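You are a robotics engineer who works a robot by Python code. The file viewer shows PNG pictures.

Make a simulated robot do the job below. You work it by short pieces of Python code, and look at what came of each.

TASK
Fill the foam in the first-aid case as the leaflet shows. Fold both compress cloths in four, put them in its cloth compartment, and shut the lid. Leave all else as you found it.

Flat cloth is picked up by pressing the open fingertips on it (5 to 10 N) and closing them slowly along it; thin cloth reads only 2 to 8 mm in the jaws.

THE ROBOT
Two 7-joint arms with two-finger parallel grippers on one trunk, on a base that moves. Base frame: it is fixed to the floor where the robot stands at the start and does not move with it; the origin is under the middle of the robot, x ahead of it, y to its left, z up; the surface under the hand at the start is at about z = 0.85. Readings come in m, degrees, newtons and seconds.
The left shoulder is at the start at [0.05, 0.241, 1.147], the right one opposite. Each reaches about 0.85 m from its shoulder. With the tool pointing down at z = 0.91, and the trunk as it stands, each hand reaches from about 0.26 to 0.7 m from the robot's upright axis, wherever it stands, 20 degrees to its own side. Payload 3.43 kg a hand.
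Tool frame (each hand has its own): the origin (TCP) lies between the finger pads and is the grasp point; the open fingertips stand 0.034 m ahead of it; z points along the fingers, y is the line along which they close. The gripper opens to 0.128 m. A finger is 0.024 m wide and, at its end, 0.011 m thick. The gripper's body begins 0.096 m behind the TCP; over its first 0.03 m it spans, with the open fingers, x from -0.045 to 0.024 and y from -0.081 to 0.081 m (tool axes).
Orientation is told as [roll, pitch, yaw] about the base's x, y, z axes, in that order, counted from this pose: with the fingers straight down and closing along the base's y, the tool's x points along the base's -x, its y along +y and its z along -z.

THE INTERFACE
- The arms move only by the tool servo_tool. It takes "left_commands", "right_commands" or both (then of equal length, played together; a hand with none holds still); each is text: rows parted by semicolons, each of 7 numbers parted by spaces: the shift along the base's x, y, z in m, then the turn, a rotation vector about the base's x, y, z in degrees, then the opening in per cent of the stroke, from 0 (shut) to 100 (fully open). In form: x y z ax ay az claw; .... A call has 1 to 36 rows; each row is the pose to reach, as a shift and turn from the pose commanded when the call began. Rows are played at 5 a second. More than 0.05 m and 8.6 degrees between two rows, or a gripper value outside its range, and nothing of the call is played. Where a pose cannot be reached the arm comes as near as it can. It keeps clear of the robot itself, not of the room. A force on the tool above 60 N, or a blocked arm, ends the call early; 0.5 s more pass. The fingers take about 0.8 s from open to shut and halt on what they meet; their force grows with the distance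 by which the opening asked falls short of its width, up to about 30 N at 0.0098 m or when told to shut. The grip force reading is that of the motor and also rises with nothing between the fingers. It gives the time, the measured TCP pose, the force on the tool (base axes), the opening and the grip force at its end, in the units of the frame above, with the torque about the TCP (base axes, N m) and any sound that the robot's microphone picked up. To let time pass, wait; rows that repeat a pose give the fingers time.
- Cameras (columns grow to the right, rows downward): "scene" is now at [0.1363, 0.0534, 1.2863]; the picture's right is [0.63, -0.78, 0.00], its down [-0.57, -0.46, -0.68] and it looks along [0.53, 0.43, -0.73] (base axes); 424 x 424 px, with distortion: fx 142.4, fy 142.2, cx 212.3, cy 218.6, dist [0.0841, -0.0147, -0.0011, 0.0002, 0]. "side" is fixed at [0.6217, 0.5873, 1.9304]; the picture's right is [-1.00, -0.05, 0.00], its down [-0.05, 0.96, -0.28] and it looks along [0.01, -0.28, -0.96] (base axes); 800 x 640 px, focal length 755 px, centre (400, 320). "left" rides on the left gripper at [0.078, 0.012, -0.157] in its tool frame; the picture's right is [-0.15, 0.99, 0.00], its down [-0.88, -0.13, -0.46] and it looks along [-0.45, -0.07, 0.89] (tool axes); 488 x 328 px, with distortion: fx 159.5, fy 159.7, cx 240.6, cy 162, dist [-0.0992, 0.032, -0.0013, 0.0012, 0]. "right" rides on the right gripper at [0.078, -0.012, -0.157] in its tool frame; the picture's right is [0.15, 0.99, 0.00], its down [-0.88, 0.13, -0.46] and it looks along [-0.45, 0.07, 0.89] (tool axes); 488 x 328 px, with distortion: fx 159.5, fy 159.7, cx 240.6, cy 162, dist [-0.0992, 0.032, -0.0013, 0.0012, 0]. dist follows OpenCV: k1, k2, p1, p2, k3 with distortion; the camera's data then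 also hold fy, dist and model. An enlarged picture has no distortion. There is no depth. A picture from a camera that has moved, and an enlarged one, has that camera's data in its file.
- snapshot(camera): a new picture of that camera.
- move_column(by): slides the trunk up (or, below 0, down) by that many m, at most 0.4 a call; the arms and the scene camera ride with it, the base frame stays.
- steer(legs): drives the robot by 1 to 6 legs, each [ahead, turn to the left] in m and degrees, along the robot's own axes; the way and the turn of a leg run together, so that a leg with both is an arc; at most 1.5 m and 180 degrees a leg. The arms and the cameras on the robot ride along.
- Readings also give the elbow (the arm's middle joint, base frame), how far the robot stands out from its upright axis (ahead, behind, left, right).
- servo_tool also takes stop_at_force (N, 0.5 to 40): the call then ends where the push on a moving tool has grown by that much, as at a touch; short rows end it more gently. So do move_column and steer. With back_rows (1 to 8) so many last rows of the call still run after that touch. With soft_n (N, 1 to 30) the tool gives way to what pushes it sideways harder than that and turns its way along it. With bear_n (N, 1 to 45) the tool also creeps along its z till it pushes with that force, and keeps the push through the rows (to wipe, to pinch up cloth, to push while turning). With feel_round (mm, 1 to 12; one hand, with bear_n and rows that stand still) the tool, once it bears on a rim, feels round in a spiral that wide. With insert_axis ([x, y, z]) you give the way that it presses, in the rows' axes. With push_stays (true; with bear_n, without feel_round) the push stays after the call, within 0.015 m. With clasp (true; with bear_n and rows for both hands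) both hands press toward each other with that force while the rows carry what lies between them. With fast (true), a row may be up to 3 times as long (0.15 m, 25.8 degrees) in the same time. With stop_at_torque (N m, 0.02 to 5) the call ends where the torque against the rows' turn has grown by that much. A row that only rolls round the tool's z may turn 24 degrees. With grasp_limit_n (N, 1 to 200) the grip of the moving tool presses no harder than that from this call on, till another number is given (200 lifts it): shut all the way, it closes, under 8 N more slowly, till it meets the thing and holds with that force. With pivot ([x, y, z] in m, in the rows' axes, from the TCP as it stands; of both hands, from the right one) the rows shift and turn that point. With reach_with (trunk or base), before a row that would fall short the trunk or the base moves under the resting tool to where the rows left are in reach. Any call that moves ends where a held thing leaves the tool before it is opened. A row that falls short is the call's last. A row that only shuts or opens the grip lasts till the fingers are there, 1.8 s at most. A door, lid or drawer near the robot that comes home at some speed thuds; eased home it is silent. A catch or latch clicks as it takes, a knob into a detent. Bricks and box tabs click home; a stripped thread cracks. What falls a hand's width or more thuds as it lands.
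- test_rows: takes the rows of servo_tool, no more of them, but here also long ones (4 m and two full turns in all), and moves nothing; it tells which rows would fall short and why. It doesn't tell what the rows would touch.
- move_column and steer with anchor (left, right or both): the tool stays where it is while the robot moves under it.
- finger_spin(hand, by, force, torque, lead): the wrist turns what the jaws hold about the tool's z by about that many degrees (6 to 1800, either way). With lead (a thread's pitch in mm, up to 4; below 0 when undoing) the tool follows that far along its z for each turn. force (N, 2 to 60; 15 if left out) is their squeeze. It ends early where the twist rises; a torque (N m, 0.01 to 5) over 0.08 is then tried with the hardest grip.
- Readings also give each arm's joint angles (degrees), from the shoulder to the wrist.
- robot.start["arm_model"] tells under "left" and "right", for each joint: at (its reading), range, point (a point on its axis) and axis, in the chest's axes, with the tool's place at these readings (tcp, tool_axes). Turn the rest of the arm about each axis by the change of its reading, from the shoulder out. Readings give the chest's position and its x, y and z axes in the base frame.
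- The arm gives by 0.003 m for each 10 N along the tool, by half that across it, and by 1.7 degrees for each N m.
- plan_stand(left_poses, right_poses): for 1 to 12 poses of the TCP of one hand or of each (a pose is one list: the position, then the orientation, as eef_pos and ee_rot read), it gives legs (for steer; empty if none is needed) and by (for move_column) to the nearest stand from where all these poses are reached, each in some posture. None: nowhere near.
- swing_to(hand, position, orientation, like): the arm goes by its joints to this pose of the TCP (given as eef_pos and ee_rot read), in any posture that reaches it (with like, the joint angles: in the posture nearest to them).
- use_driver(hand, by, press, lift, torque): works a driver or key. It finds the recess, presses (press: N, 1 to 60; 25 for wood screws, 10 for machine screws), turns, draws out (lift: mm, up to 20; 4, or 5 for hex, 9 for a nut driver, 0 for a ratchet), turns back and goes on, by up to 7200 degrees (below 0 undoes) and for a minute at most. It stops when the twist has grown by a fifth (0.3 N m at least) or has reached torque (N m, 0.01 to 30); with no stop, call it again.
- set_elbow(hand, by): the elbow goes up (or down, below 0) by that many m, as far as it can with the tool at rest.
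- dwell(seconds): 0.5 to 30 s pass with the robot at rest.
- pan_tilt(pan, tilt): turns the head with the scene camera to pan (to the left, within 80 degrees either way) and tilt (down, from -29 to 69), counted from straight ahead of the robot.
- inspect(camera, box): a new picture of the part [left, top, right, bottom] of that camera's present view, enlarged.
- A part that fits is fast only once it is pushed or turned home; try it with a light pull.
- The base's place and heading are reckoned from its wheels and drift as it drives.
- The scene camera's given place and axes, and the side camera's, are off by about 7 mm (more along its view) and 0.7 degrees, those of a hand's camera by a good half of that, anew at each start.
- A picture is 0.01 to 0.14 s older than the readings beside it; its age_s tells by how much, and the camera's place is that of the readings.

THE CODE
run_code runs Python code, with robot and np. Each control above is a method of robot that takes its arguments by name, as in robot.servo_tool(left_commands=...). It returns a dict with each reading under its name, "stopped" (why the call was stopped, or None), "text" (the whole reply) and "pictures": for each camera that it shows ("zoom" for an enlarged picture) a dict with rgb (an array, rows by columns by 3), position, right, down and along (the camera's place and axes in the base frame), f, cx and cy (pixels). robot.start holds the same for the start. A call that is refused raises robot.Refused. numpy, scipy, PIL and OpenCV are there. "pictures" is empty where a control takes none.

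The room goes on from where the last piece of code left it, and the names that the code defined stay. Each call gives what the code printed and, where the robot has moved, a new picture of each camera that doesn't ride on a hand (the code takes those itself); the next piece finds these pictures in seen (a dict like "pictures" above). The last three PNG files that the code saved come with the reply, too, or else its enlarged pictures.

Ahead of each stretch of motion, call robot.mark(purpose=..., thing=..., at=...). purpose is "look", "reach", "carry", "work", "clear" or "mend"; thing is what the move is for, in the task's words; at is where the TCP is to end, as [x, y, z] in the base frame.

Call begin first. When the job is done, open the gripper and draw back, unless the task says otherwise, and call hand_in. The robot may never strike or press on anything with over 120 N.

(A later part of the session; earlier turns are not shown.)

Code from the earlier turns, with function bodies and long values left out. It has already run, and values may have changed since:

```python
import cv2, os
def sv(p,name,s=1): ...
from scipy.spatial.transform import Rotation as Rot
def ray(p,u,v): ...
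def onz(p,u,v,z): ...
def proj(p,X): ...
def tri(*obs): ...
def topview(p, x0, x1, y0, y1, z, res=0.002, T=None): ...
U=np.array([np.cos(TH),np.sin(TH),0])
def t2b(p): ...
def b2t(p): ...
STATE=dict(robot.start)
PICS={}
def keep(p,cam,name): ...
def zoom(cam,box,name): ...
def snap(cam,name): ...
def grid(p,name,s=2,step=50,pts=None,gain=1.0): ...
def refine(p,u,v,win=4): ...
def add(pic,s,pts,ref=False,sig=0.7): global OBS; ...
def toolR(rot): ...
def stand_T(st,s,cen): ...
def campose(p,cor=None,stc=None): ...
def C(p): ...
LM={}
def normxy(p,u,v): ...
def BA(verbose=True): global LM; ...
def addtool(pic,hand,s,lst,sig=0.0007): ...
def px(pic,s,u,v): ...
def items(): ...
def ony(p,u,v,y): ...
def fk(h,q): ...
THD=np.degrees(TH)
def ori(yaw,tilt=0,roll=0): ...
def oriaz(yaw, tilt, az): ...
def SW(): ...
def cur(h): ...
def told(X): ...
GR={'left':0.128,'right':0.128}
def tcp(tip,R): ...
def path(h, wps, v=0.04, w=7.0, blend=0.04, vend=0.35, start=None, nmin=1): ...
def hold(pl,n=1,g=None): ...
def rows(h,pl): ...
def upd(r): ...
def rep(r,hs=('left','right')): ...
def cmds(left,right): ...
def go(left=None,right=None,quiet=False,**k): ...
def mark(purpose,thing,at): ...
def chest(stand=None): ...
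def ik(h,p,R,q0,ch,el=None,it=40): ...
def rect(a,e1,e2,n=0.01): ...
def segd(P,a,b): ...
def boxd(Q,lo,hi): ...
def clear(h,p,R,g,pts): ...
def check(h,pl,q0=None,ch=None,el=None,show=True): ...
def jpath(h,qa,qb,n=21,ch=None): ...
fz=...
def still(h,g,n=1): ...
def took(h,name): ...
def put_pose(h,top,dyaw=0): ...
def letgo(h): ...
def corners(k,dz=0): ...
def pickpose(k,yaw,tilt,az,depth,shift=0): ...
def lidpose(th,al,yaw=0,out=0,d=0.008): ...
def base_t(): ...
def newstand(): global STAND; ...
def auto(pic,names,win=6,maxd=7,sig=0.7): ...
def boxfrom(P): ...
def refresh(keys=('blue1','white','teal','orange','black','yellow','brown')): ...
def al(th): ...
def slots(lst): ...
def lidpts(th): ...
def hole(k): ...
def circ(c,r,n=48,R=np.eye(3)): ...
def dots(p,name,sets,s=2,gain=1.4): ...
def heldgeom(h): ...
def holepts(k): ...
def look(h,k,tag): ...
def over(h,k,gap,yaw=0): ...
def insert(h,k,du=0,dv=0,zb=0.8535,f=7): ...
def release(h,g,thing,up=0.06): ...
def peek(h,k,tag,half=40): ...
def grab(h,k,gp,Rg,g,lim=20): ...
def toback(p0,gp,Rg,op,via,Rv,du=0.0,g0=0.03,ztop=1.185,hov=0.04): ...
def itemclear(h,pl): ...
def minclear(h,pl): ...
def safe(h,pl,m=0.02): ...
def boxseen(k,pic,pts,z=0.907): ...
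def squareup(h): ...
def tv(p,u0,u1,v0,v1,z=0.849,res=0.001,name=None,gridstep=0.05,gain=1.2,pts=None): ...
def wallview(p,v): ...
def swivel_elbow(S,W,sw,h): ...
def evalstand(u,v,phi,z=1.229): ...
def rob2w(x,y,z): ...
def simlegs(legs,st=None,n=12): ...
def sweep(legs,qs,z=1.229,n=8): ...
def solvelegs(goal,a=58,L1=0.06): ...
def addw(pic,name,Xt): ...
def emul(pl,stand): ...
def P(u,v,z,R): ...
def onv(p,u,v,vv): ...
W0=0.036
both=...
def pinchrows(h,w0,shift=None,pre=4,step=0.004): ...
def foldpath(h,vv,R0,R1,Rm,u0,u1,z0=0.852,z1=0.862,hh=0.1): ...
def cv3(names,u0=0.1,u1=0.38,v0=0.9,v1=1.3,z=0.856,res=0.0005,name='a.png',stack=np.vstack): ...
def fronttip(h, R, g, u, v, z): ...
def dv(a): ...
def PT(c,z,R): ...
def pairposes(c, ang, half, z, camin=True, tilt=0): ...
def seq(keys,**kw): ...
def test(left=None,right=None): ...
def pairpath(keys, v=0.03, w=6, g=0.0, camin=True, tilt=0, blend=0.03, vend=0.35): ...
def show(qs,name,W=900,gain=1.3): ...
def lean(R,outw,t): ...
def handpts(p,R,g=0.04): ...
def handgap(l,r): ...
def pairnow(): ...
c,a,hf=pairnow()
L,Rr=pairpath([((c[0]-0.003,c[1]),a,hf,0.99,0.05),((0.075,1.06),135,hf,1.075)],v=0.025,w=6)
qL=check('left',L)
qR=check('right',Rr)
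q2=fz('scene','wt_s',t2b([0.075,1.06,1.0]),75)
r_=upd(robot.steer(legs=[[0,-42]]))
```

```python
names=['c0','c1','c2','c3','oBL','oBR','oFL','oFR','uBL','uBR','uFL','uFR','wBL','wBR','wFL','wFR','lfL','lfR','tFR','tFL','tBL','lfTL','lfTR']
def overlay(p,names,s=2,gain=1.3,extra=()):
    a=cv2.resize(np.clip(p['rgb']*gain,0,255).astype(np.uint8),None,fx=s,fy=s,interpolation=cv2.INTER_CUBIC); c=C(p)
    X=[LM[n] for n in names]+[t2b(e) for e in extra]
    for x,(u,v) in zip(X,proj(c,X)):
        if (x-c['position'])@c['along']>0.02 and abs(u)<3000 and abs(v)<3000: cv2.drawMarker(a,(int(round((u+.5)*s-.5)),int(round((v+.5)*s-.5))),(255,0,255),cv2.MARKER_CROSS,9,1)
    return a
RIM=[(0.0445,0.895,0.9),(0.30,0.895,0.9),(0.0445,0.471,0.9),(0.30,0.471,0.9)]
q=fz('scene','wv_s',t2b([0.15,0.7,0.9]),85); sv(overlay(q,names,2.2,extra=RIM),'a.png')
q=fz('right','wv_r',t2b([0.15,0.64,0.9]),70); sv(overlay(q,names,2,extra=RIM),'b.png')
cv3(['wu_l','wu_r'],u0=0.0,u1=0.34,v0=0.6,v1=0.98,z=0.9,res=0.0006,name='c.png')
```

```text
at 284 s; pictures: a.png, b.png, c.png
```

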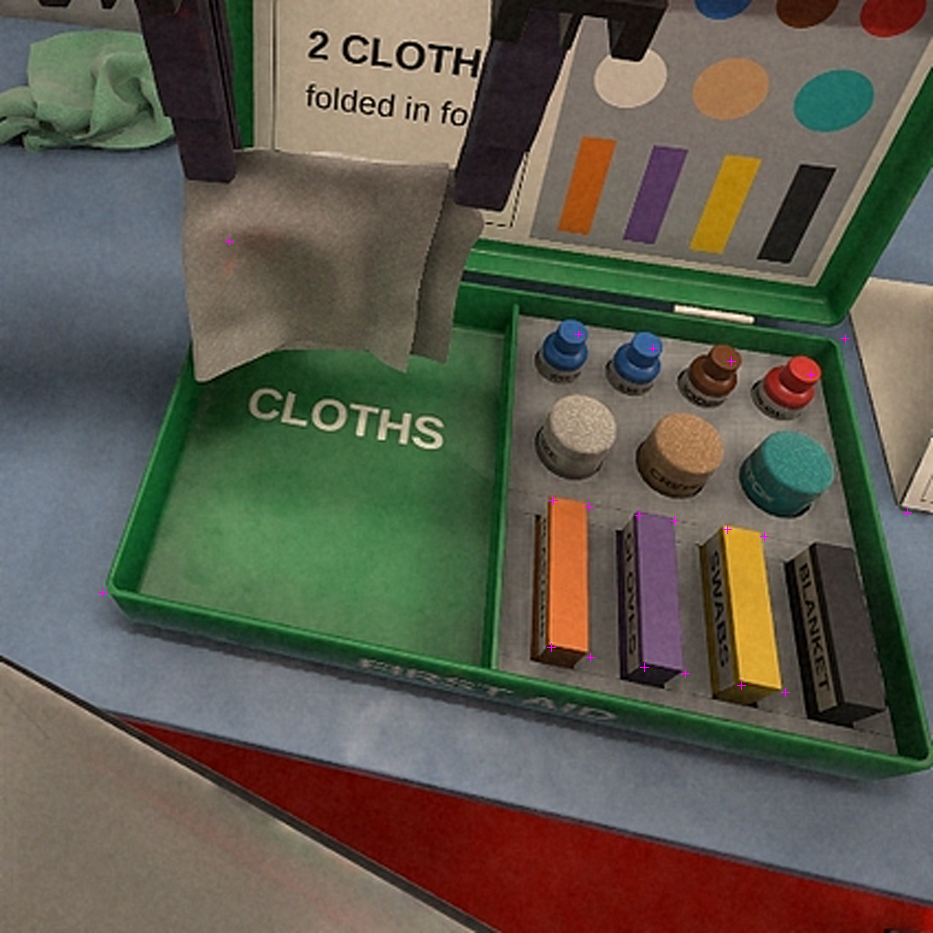

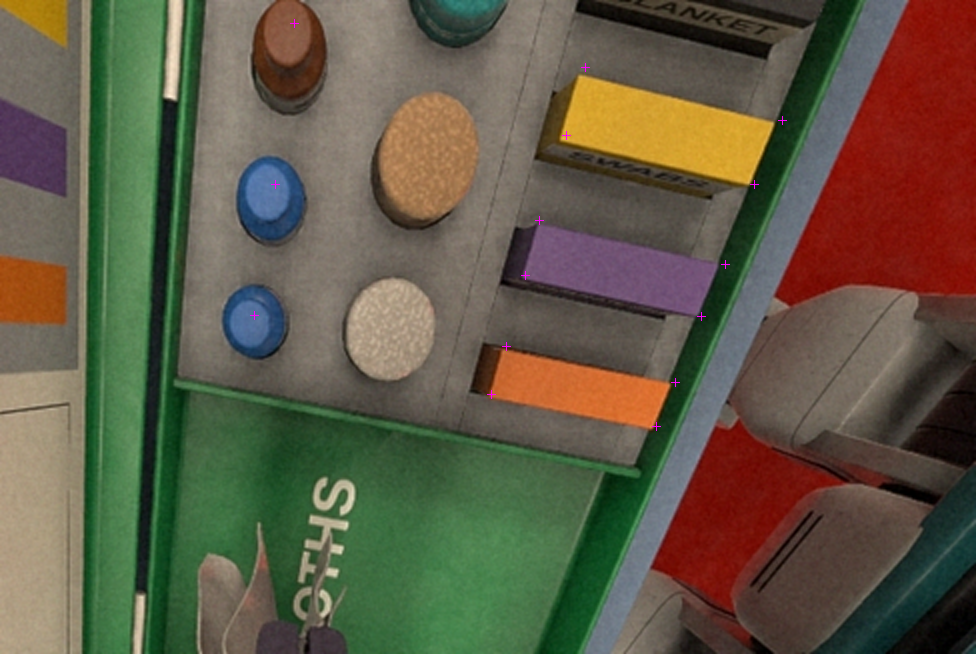

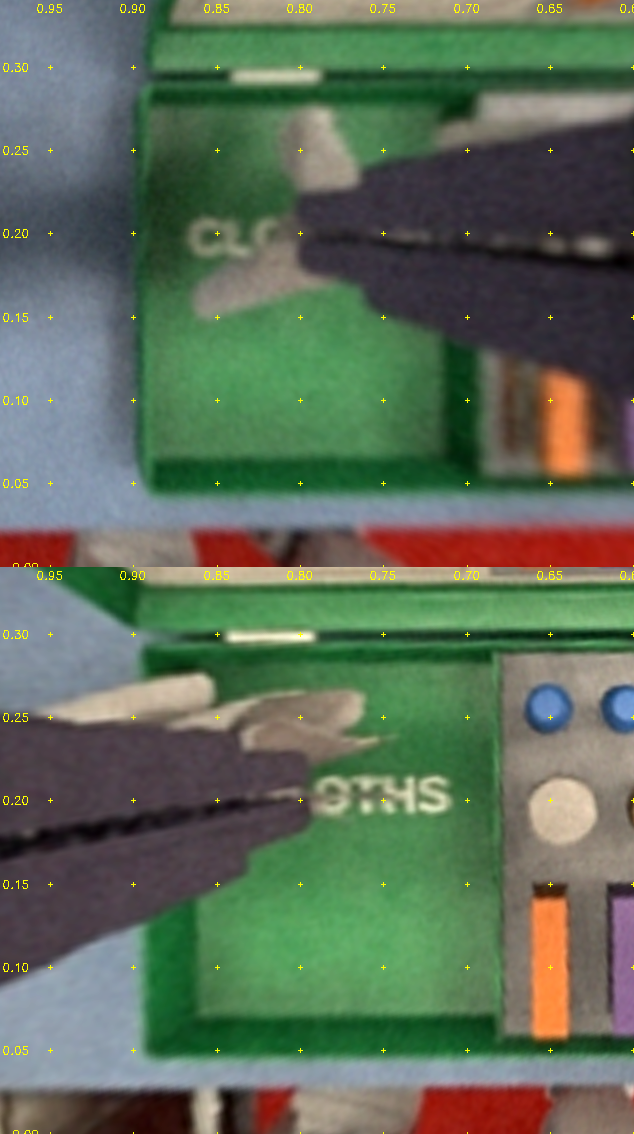

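```python
def pairkeys(keys,v=0.025,w=6,g=0.0,lagR=0,lagL=0,vend=0.35):
    # keys: (u,v,ztip,angle,half,pitch,blend); pitch>0: wrists lean toward (angle+90)
    c0,a0,h0=pairnow(); RLc=cur('left')[1]; RRc=cur('right')[1]
    a0=a0+360*round((keys[0][3]-a0)/360)
    def M(a,p):
        e=np.r_[dv(THD+a),0]; return Rot.from_rotvec(-e*np.radians(p)).as_matrix()@Rot.from_euler('z',a-a0,degrees=True).as_matrix()
    pl=path('left',[(np.array(k[:3]),M(k[3],k[5]),k[4],k[6]) for k in keys],v=v,w=w,vend=vend,start=(c0,np.eye(3),h0))
    L=[];Rr=[]; n=len(pl)
    for i,(c,Mi,hf) in enumerate(pl):
        e=b2t(t2b([0,0,0])+Mi@np.r_[dv(THD+a0),0])
        f=(i+1)/n
        RLn=Mi@Rot.from_euler('z',lagL*f,degrees=True).as_matrix()@RLc; RRn=Mi@Rot.from_euler('z',lagR*f,degrees=True).as_matrix()@RRc
        L.append((P(*(c+hf*e),RLn),RLn,g)); Rr.append((P(*(c-hf*e),RRn),RRn,g))
    return L,Rr
c,a,hf=pairnow()
L,Rr=pairkeys([(0.272,0.787,1.045,90,hf,24,0.02),(0.272,0.787,0.997,90,hf,26,0.012),(0.23,0.787,0.982,90,hf,22,0.02),(0.125,0.787,0.882,90,hf,3,0.02),(0.103,0.787,0.869,90,hf,0,0.02)],lagR=10,v=0.022)
check('left',L); check('right',Rr); test(L,Rr)
for (p,R,g),(p2,R2,g2) in zip(L,Rr): print(b2t(p+0.034*R[:,2]).round(3),b2t(p-0.236*R[:,2]).round(3),b2t(p2+0.034*R2[:,2]).round(3))
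print(handgap(L,Rr))
```

```text
left 18 rows ikerr 0.0000 {'leaflet': (0.388, 'body', 6), 'wall': (0.331, 'fing', 5), 'lid': (0.041, 'fing', 6), 'glass': (0.138, 'upper', 11)} q [  92.   51. -115.  139.   73.  -72.   11.] elbow [0.149 1.146 1.227] 
     qmin [  92.   51. -115.  119.   71.  -92.  -10.] qmax [116.  54. -98. 139. 108. -72.  11.]
right 18 rows ikerr 0.0000 {'leaflet': (0.22, 'cam', 6), 'wall': (0.331, 'fing', 5), 'lid': (0.04, 'fing', 5), 'glass': (0.576, 'body', 0)} q [ 120.  -11. -133.  108.  -64.   35.  162.] elbow [0.061 0.512 1.366] 
     qmin [ 119.  -11. -133.   81.  -82.   33.  149.] qmax [ 136.    2. -105.  108.  -59.   76.  171.]
every row is in reach
[0.214 0.859 1.071] [0.202 0.869 1.341] [0.222 0.73  1.071]
[0.226 0.858 1.066] [0.194 0.867 1.334] [0.232 0.729 1.066]
[0.241 0.856 1.059] [0.183 0.865 1.322] [0.245 0.727 1.059]
[0.256 0.854 1.052] [0.173 0.863 1.308] [0.258 0.725 1.052]
[0.27  0.852 1.037] [0.163 0.862 1.285] [0.27  0.723 1.038]
[0.272 0.852 1.017] [0.158 0.862 1.261] [0.272 0.722 1.017]
[0.267 0.852 0.997] [0.152 0.862 1.241] [0.267 0.722 0.997]
[0.248 0.852 0.988] [0.14  0.862 1.236] [0.248 0.722 0.988]
[0.229 0.852 0.979] [0.131 0.862 1.23 ] [0.229 0.722 0.979]
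[0.213 0.852 0.966] [0.126 0.862 1.221] [0.213 0.722 0.966]
[0.198 0.852 0.951] [0.123 0.862 1.21 ] [0.198 0.722 0.951]
[0.182 0.852 0.937] [0.121 0.862 1.199] [0.182 0.722 0.937]
[0.167 0.852 0.922] [0.118 0.862 1.187] [0.167 0.722 0.922]
[0.152 0.852 0.907] [0.116 0.862 1.175] [0.152 0.722 0.907]
[0.136 0.852 0.893] [0.113 0.862 1.162] [0.136 0.722 0.893]
[0.121 0.852 0.88 ] [0.11  0.862 1.15 ] [0.121 0.722 0.88 ]
[0.109 0.852 0.873] [0.106 0.862 1.143] [0.109 0.722 0.873]
[0.103 0.852 0.869] [0.104 0.862 1.139] [0.103 0.722 0.869]
[0.049, 0.049, 0.049, 0.049, 0.049, 0.048, 0.048, 0.048, 0.048, 0.048, 0.048, 0.047, 0.047, 0.047, 0.047, 0.047, 0.047, 0.047]
at 284 s; pictures: scene, side
```

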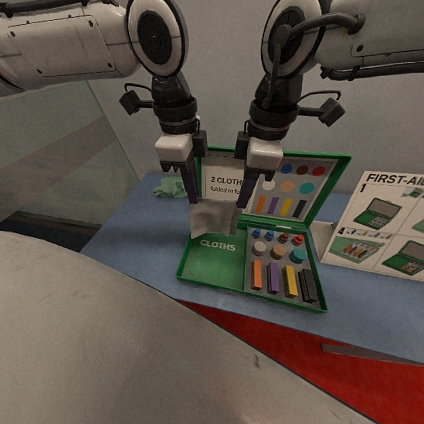

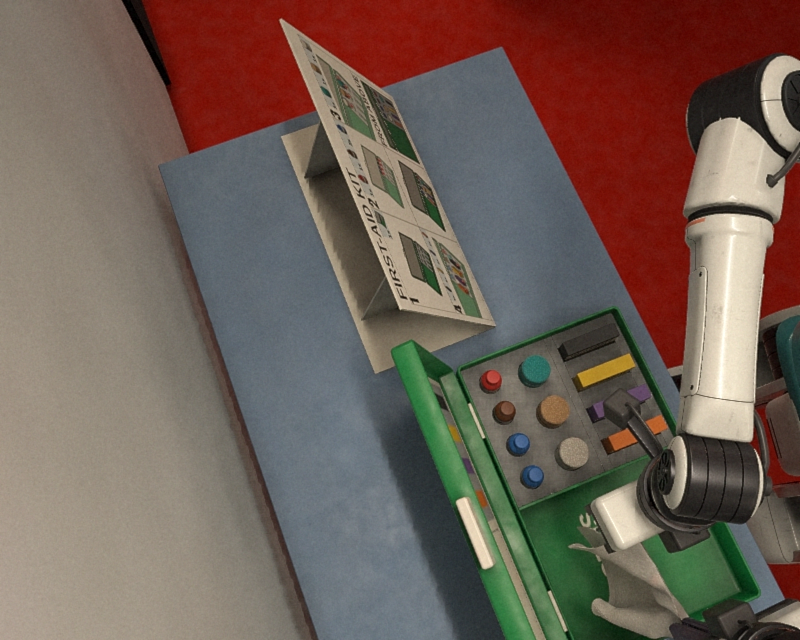

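```python
L,Rr=pairkeys([(0.272,0.787,1.045,90,hf,24,0.02),(0.272,0.787,0.997,90,hf,26,0.012),(0.23,0.787,0.982,90,hf,22,0.02),(0.205,0.787,0.96,90,hf,17,0.02)],lagR=12,v=0.022)
check('left',L); check('right',Rr)
r_=go(L,Rr)
q=fz('scene','ww_s',t2b([0.2,0.79,0.9]),55); show([q],'a.png',gain=1.5)
both('ww',75)
q=zoom('side',[520,440,780,640],'ww_d'); show([q],'c.png',gain=1.3)
```

```text
left 12 rows ikerr 0.0000 {'leaflet': (0.388, 'body', 6), 'wall': (0.331, 'fing', 5), 'lid': (0.039, 'fing', 6), 'glass': (0.138, 'upper', 11)} q [ 105.   53. -108.  138.   74.  -79.    7.] elbow [0.136 1.157 1.273] 
     qmin [ 105.   53. -108.  119.   71.  -92.  -10.] qmax [116.  54. -98. 138. 108. -79.   7.]
right 12 rows ikerr 0.0000 {'leaflet': (0.22, 'cam', 6), 'wall': (0.33, 'fing', 5), 'lid': (0.038, 'fing', 6), 'glass': (0.575, 'body', 0)} q [ 123.   -2. -122.  106.  -80.   47.  167.] elbow [0.048 0.468 1.388] 
     qmin [ 119.   -3. -123.   81.  -88.   46.  148.] qmax [ 126.    2. -105.  106.  -58.   77.  171.]
t 286.5 stopped: None chest z 1.2271
  left T [0.1951 0.852  0.9926] rot [17.1, -1.6, -67.5] w 0.0022 gf 29.7 F [1.7, 1.7, 1.9] M [-0.38, 0.5, 0.2] q [104.1, 53.4, -107.2, 137.6, 74.0, -80.1, 7.3] el [0.137 1.156 1.27 ]
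  right T [0.1951 0.7195 0.9927] rot [-16.9, -0.6, 125.7] w 0.0019 gf 10.4 F [1.8, 1.6, 2.1] M [-0.3, 0.37, -0.07] q [118.6, 0.3, -117.7, 105.6, -84.9, 53.0, 167.7] el [0.056 0.452 1.367]
  > left joints allow a turn about the tool's z of: [180.0, -170.0]
  > right joints allow a turn about the tool's z of: [10.0, -340.0]
at 287 s; pictures: scene, side, a.png, b.png, c.png
```

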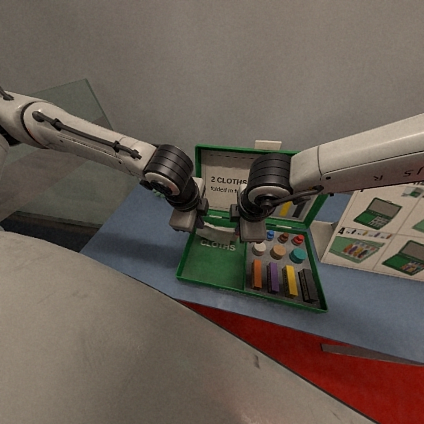

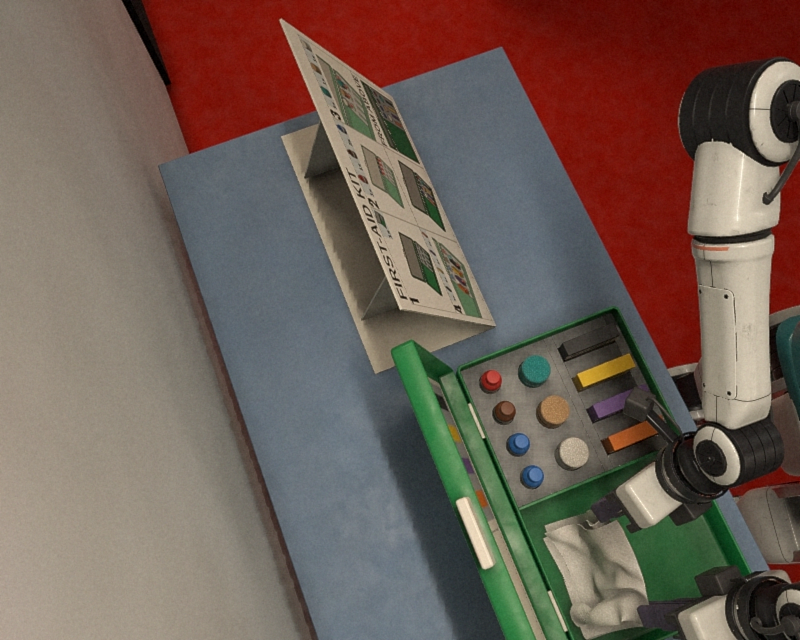

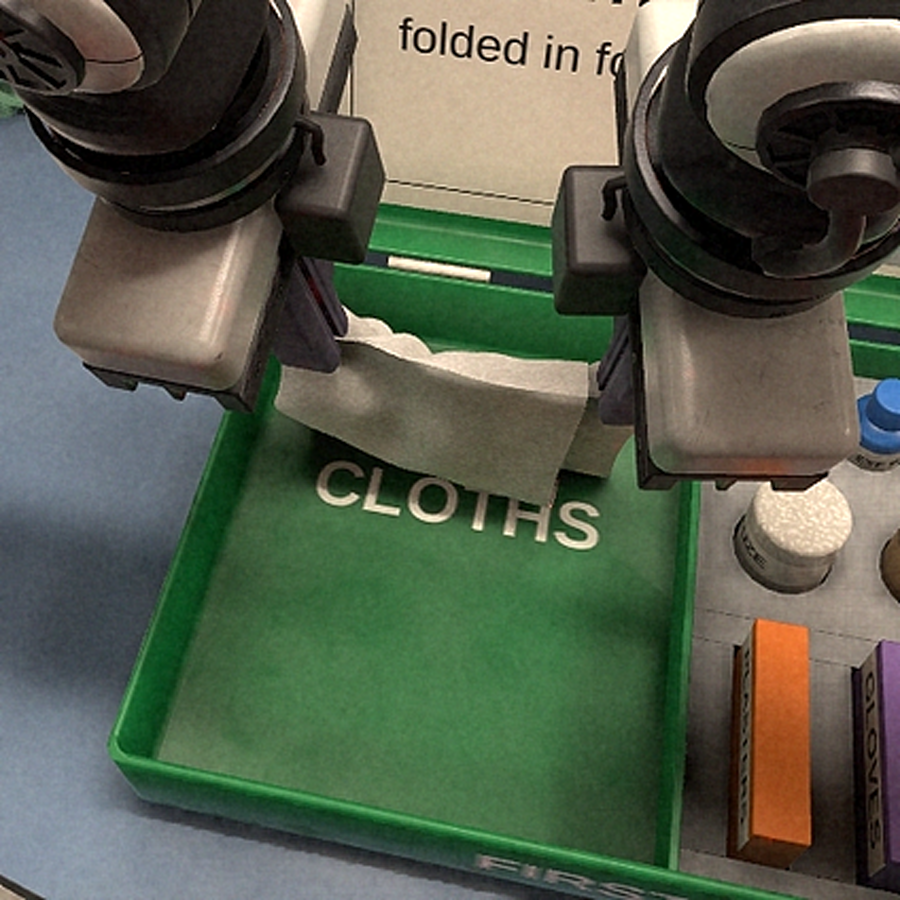

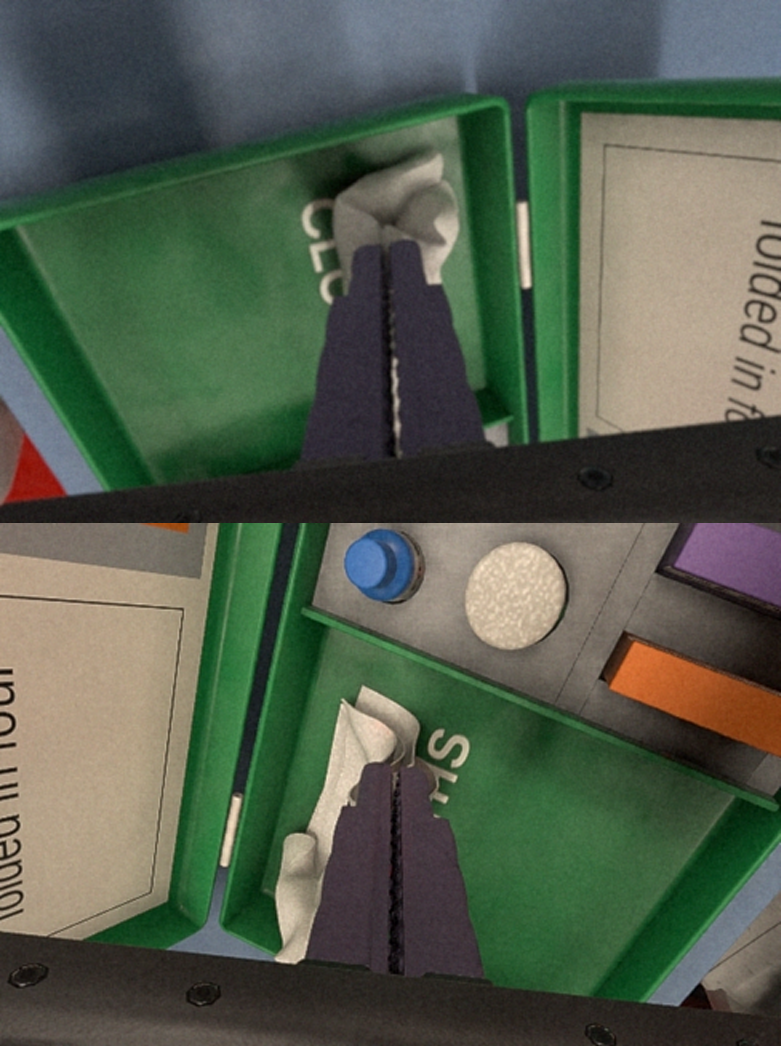

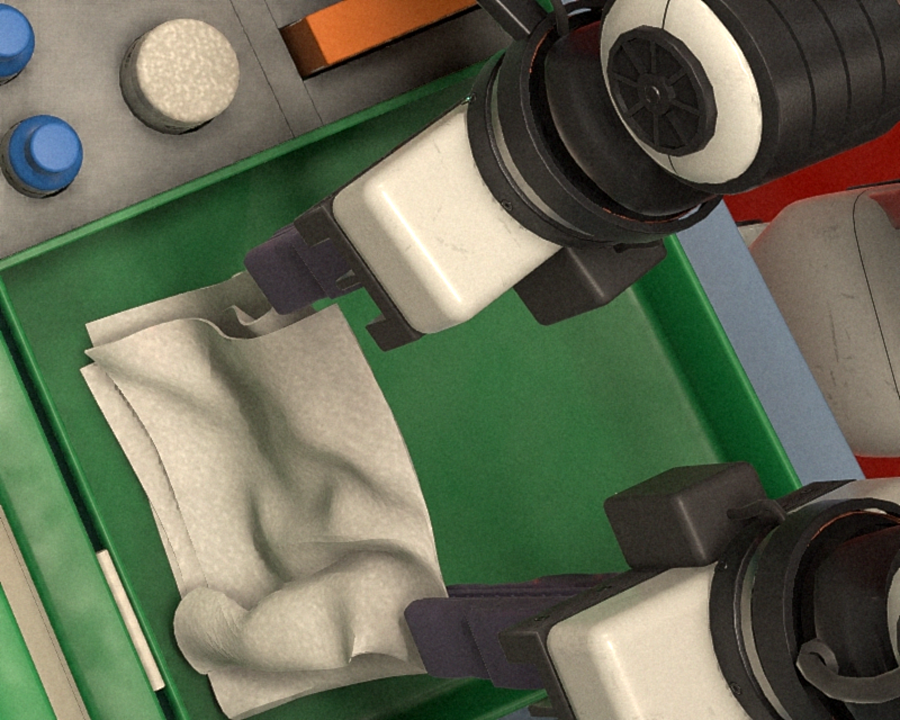

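```python
c,a,hf=pairnow(); print(c,a,hf)
L,Rr=pairkeys([(0.13,0.788,0.897,90,hf,-13,0.02),(0.10,0.788,0.871,90,hf,-17,0.02)],lagR=0,v=0.02)
check('left',L); check('right',Rr); t=robot.test_rows(**cmds(L,Rr))['text']; print(t[:300])
if 'every row' in t:
    r_=go(L,Rr)
    q=fz('scene','wx_s',t2b([0.15,0.79,0.88]),55); show([q],'a.png',gain=1.5)
    both('wx',75)
    q=zoom('side',[520,440,780,640],'wx_d'); show([q],'c.png',gain=1.3)
```

```text
[0.2049 0.7862 0.9601] 89.83980380399973 0.0644788574701437
left 9 rows ikerr 0.0000 {'leaflet': (0.392, 'body', 0), 'wall': (0.392, 'body', 0), 'lid': (0.097, 'fing', 0), 'glass': (0.137, 'upper', 1)} q [  91.   51. -114.  139.   73.  -73.   12.] elbow [0.148 1.147 1.225] 
     qmin [  91.   51. -114.  138.   73.  -80.    8.] qmax [ 103.   53. -108.  139.   75.  -73.   12.]
right 9 rows ikerr 0.0000 {'leaflet': (0.228, 'cam', 3), 'wall': (0.387, 'body', 0), 'lid': (0.095, 'fing', 0), 'glass': (0.574, 'body', 8)} q [ 108.   -2. -122.  108.  -80.   51.  168.] elbow [0.08  0.458 1.311] 
     qmin [ 108.   -2. -122.  106.  -84.   51.  167.] qmax [ 118.    0. -118.  108.  -80.   53.  168.]
every row is in reach
t 288.8 stopped: None chest z 1.2299
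  left T [0.1005 0.8534 0.9067] rot [0.1, -2.2, -66.8] w 0.0027 gf 30.1 F [2.8, 1.8, 5.1] M [-0.01, 0.29, 0.09] q [91.1, 51.4, -113.4, 139.3, 72.4, -72.9, 12.0] el [0.147 1.147 1.226]
  right T [0.1001 0.7217 0.9048] rot [-0.2, -4.0, 125.2] w 0.0019 gf 10.2 F [0.6, 0.9, 3.4] M [-0.05, 0.03, -0.07] q [107.4, -2.1, -122.0, 108.2, -80.5, 50.4, 168.1] el [0.08  0.46  1.312]
  > left joints allow a turn about the tool's z of: [190.0, -160.0]
  > right joints allow a turn about the tool's z of: [10.0, -340.0]
at 289 s; pictures: scene, side, a.png, b.png, c.png
```

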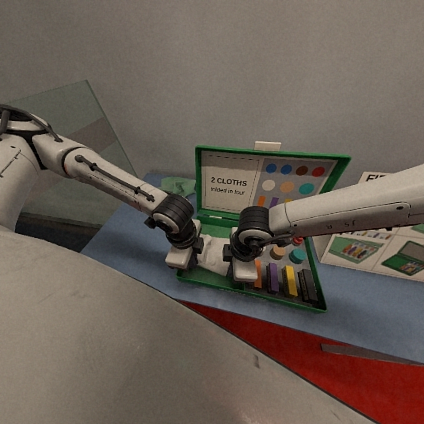

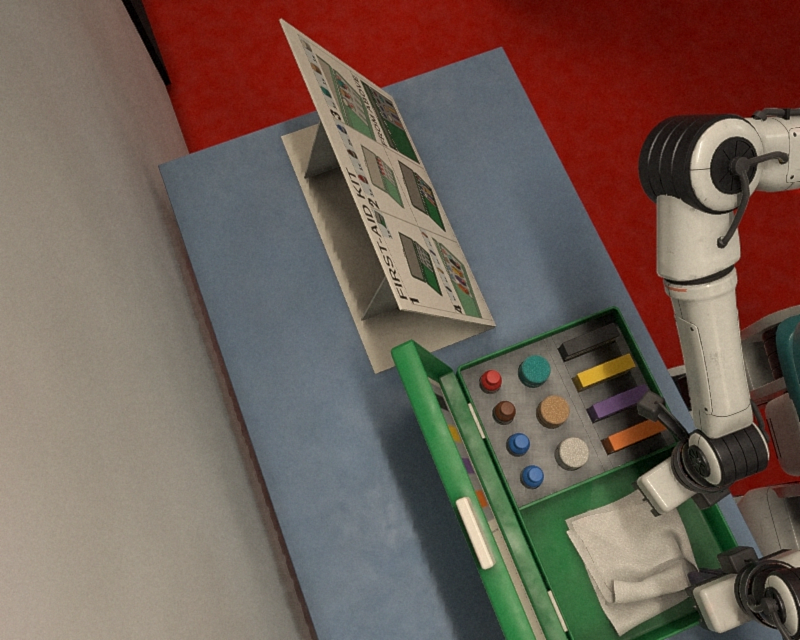

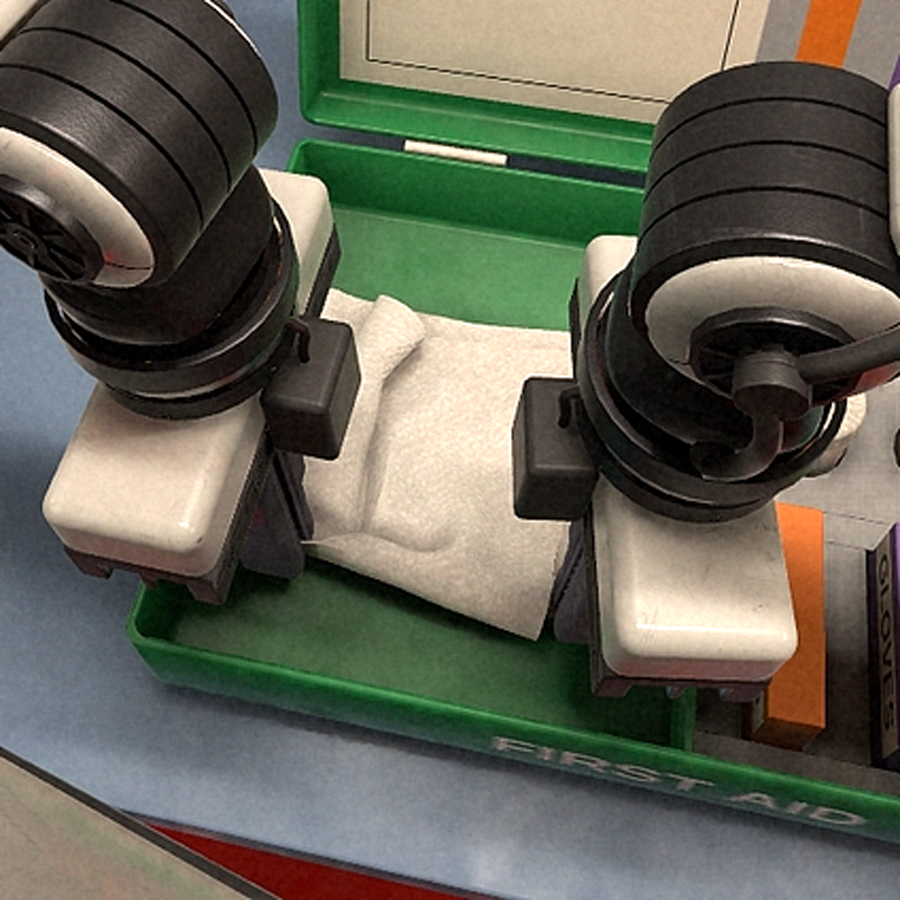

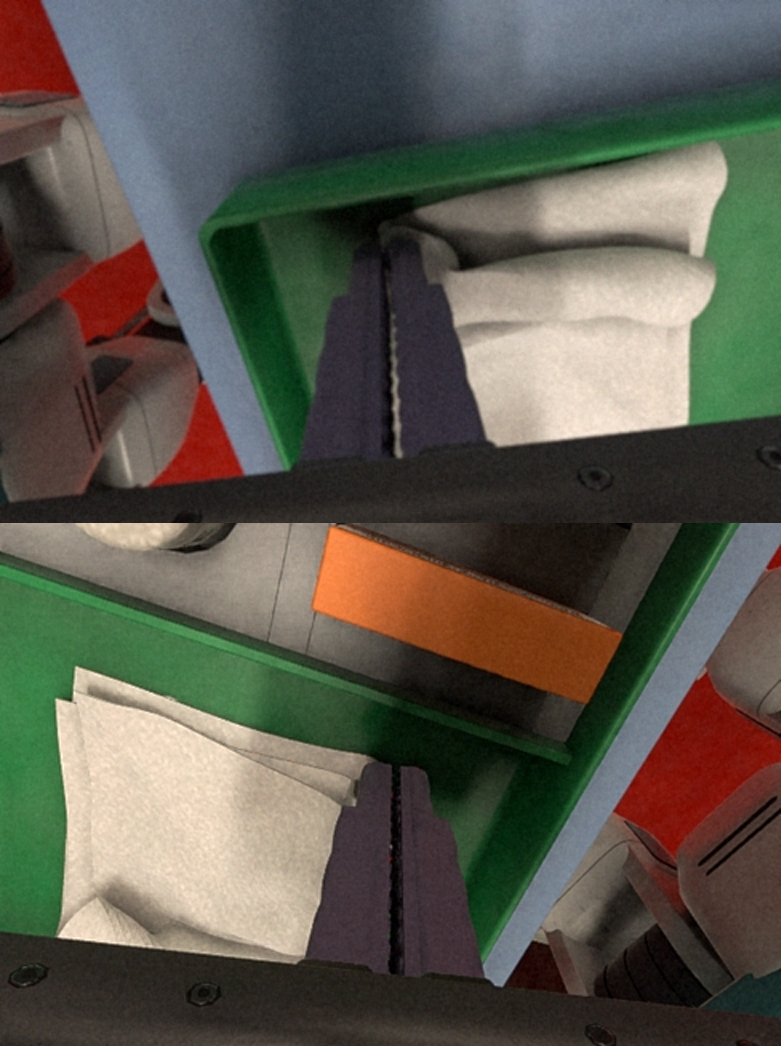

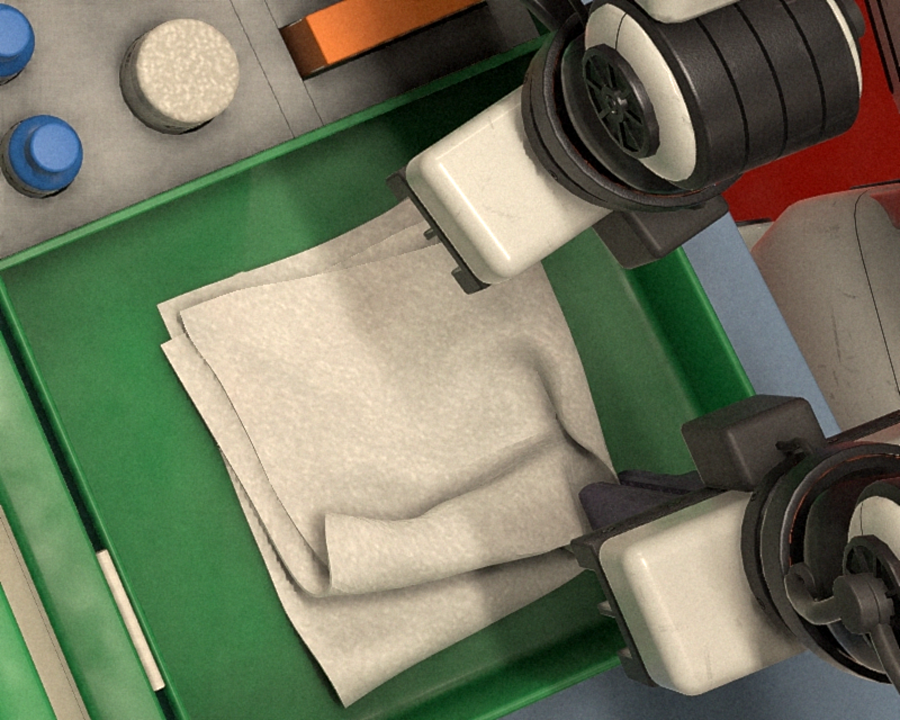

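```python
print(pairnow(), GR)
d=PICS['wx_d']; print(d['rgb'].shape)
a=tv(d,0.04,0.30,0.68,0.90,z=0.862,res=0.0003,gridstep=0.02,gain=1.2); sv(a,'a.png')
q=fz('left','wy_l',t2b([0.17,0.84,0.865]),50); show([q],'b.png',gain=1.4)
```

```text
(array([0.1002, 0.7881, 0.8718]), np.float64(89.67652380924801), np.float64(0.06405338353231023)) {'left': 0.0, 'right': 0.0}
(640, 800, 3)
at 289 s; pictures: a.png, b.png
```

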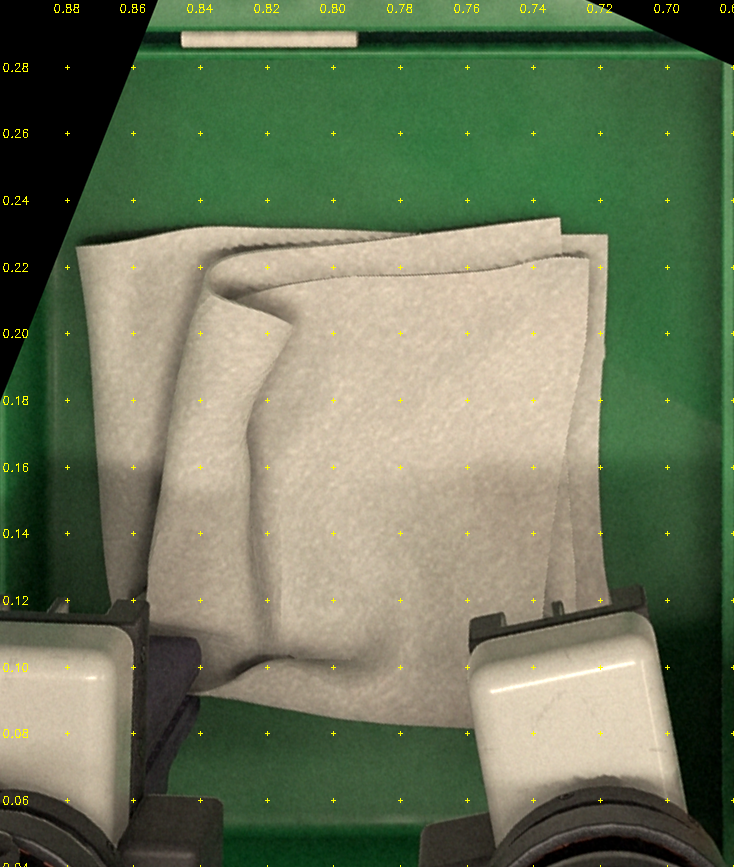

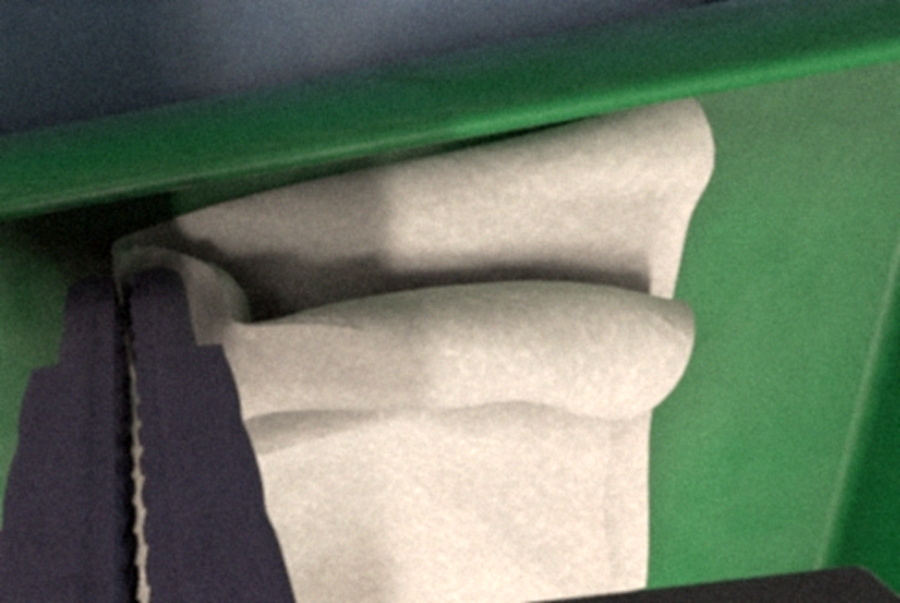

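```python
def rayobs(p,X): 
    u,v=proj(C(p),t2b(X))[0]; return (C(p),u,v)
s=900/PICS['wy_l']['rgb'].shape[1]
for Xs,pl_ in(((0.203,0.812,0.862),(640,416)),((0.211,0.836,0.862),(693,330)),((0.226,0.877,0.862),(708,120)),((0.165,0.826,0.862),(500,403)),((0.165,0.85,0.862),(500,283))):
    X,e=tri(rayobs(PICS['wx_d'],Xs),px('wy_l',s,*pl_)); print(b2t(X).round(4),e)
```

```text
[0.2097 0.8111 0.8824] [0.0026, 0.0026]
[0.2175 0.8337 0.8852] [0.0018, 0.0018]
[0.2266 0.8751 0.8674] [0.001, 0.001]
[0.1749 0.8241 0.8891] [0.0033, 0.0033]
[0.1746 0.8494 0.885 ] [0.0048, 0.0048]
at 289 s; pictures: none, as the robot has not moved
```

```python
pL,RLc=cur('left'); pR,RRc=cur('right'); fw=-U
RLs=ori(THD-90); GS=0.04
l=[(pL,RLc,0.012),(pL,RLc,0.024)]+path('left',[(pL+0.008*fw+[0,0,0.012],RLc,0.028,0.006),(P(0.105,0.853,0.912,RLs),RLs,GS,0.015),(P(0.18,0.80,0.912,RLs),RLs,GS,0.015),(P(0.185,0.788,0.869,RLs),RLs,GS,0.008),(P(0.185,0.869,0.868,RLs),RLs,GS,0.004),(P(0.185,0.869,0.90,RLs),RLs,GS,0.015),(P(0.18,0.885,0.95,RLs),RLs,GS)],v=0.016,start=(pL,RLc,0.024))
RP=ori(THD-175)
r=[(pR,RRc,0.012),(pR,RRc,0.024)]+path('right',[(pR+0.008*fw+[0,0,0.012],RRc,0.028,0.006),(P(0.10,0.715,0.95,RRc),RRc,W0,0.02),(P(0.11,0.62,1.0,ori(THD-235)),ori(THD-235),W0),(P(0.11,0.56,1.0,RP),RP,W0),(P(0.11,0.56,1.0,ori(THD-120)),ori(THD-120),W0)],v=0.03,w=8,start=(pR,RRc,0.024))
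check('left',l); check('right',r); gp=handgap(l,r); print(gp)
t=robot.test_rows(**cmds(l,r))['text']; print(t[:300])
print([b2t(p+0.034*R[:,2]).round(3).tolist() for p,R,g in l])
```

```text
left 25 rows ikerr 0.0000 {'leaflet': (0.317, 'body', 12), 'wall': (0.37, 'body', 13), 'lid': (0.071, 'body', 13), 'glass': (0.117, 'upper', 24)} q [ 103.   58. -107.  129.   92.  -81.   -8.] elbow [0.121 1.176 1.265] 
     qmin [  91.   37. -113.  117.   72.  -81.   -8.] qmax [ 103.   58. -107.  141.   92.  -72.   13.]
right 25 rows ikerr 0.0000 {'leaflet': (0.169, 'fing', 19), 'wall': (0.399, 'cam', 13), 'lid': (0.139, 'cam', 12), 'glass': (0.573, 'body', 0)} q [ 111.   34. -105.  121.  -76.   79.   10.] elbow [-0.008  0.288  1.321] 
     qmin [ 107.   -2. -122.  108.  -80.   50.   10.] qmax [ 119.   34. -105.  121.  -69.   79.  169.]
[0.045, 0.045, 0.045, 0.047, 0.049, 0.054, 0.068, 0.081, 0.085, 0.084, 0.085, 0.089, 0.096, 0.109, 0.128, 0.147, 0.165, 0.185, 0.194, 0.184, 0.177, 0.174, 0.173, 0.173, 0.173]
every row is in reach
[[0.101, 0.852, 0.873], [0.101, 0.852, 0.873], [0.097, 0.852, 0.879], [0.095, 0.852, 0.89], [0.102, 0.852, 0.904], [0.113, 0.847, 0.912], [0.126, 0.838, 0.912], [0.139, 0.829, 0.912], [0.152, 0.82, 0.912], [0.165, 0.811, 0.912], [0.177, 0.802, 0.909], [0.182, 0.795, 0.896], [0.184, 0.791, 0.881], [0.185, 0.796, 0.869], [0.185, 0.811, 0.869], [0.185, 0.827, 0.869], [0.185, 0.843, 0.868], [0.185, 0.858, 0.868], [0.185, 0.869, 0.875], [0.185, 0.869, 0.89], [0.184, 0.871, 0.906], [0.183, 0.876, 0.921], [0.181, 0.88, 0.935], [0.181, 0.883, 0.945], [0.18, 0.885, 0.95]]
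at 289 s; pictures: scene, side
```

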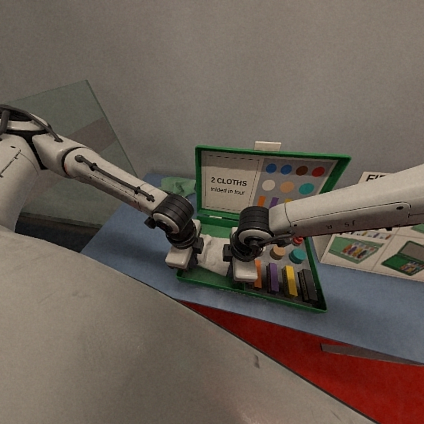

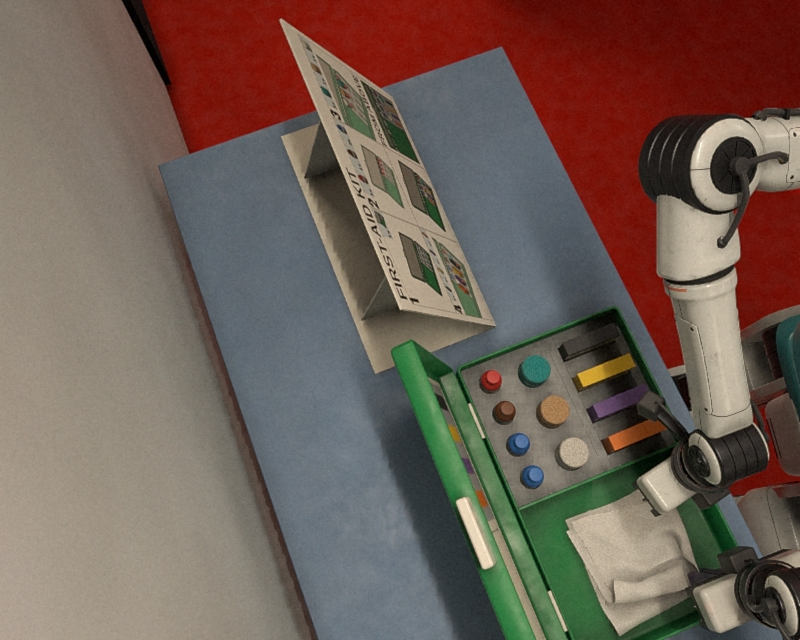

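```python
mark('mend','white compress cloth (curled edge)',l[-1][0])
r_=go(l,r)
d=zoom('side',[520,440,780,640],'wz_d'); sv(tv(d,0.04,0.30,0.68,0.90,z=0.862,res=0.0003,gridstep=0.02,gain=1.2),'a.png')
q=fz('scene','wz_s',t2b([0.15,0.79,0.87]),50); show([q],'b.png',gain=1.5)
q=fz('left','wz_l',t2b([0.16,0.83,0.865]),60); show([q],'c.png',gain=1.4)
```

```text
t 300.1 stopped: None chest z 1.2323
  left T [0.1791 0.8857 0.9823] rot [-0.1, 0.0, -65.8] w 0.0394 gf 0.2 F [0.5, 0.0, -0.4] M [0.05, 0.23, -0.03] q [102.0, 58.4, -106.5, 128.9, 91.0, -81.3, -7.7] el [0.121 1.177 1.264]
  right T [0.1106 0.5601 1.0341] rot [0.2, -0.3, -95.3] w 0.0367 gf 0.0 F [1.7, 1.2, 0.1] M [-0.08, 0.22, -0.19] q [110.7, 34.0, -104.6, 121.1, -76.7, 79.4, 10.3] el [-0.006  0.29   1.322]
  > left joints allow a turn about the tool's z of: [160.0, -180.0]
  > right joints allow a turn about the tool's z of: [190.0, -180.0]
at 300 s; pictures: scene, side, a.png, b.png, c.png
```

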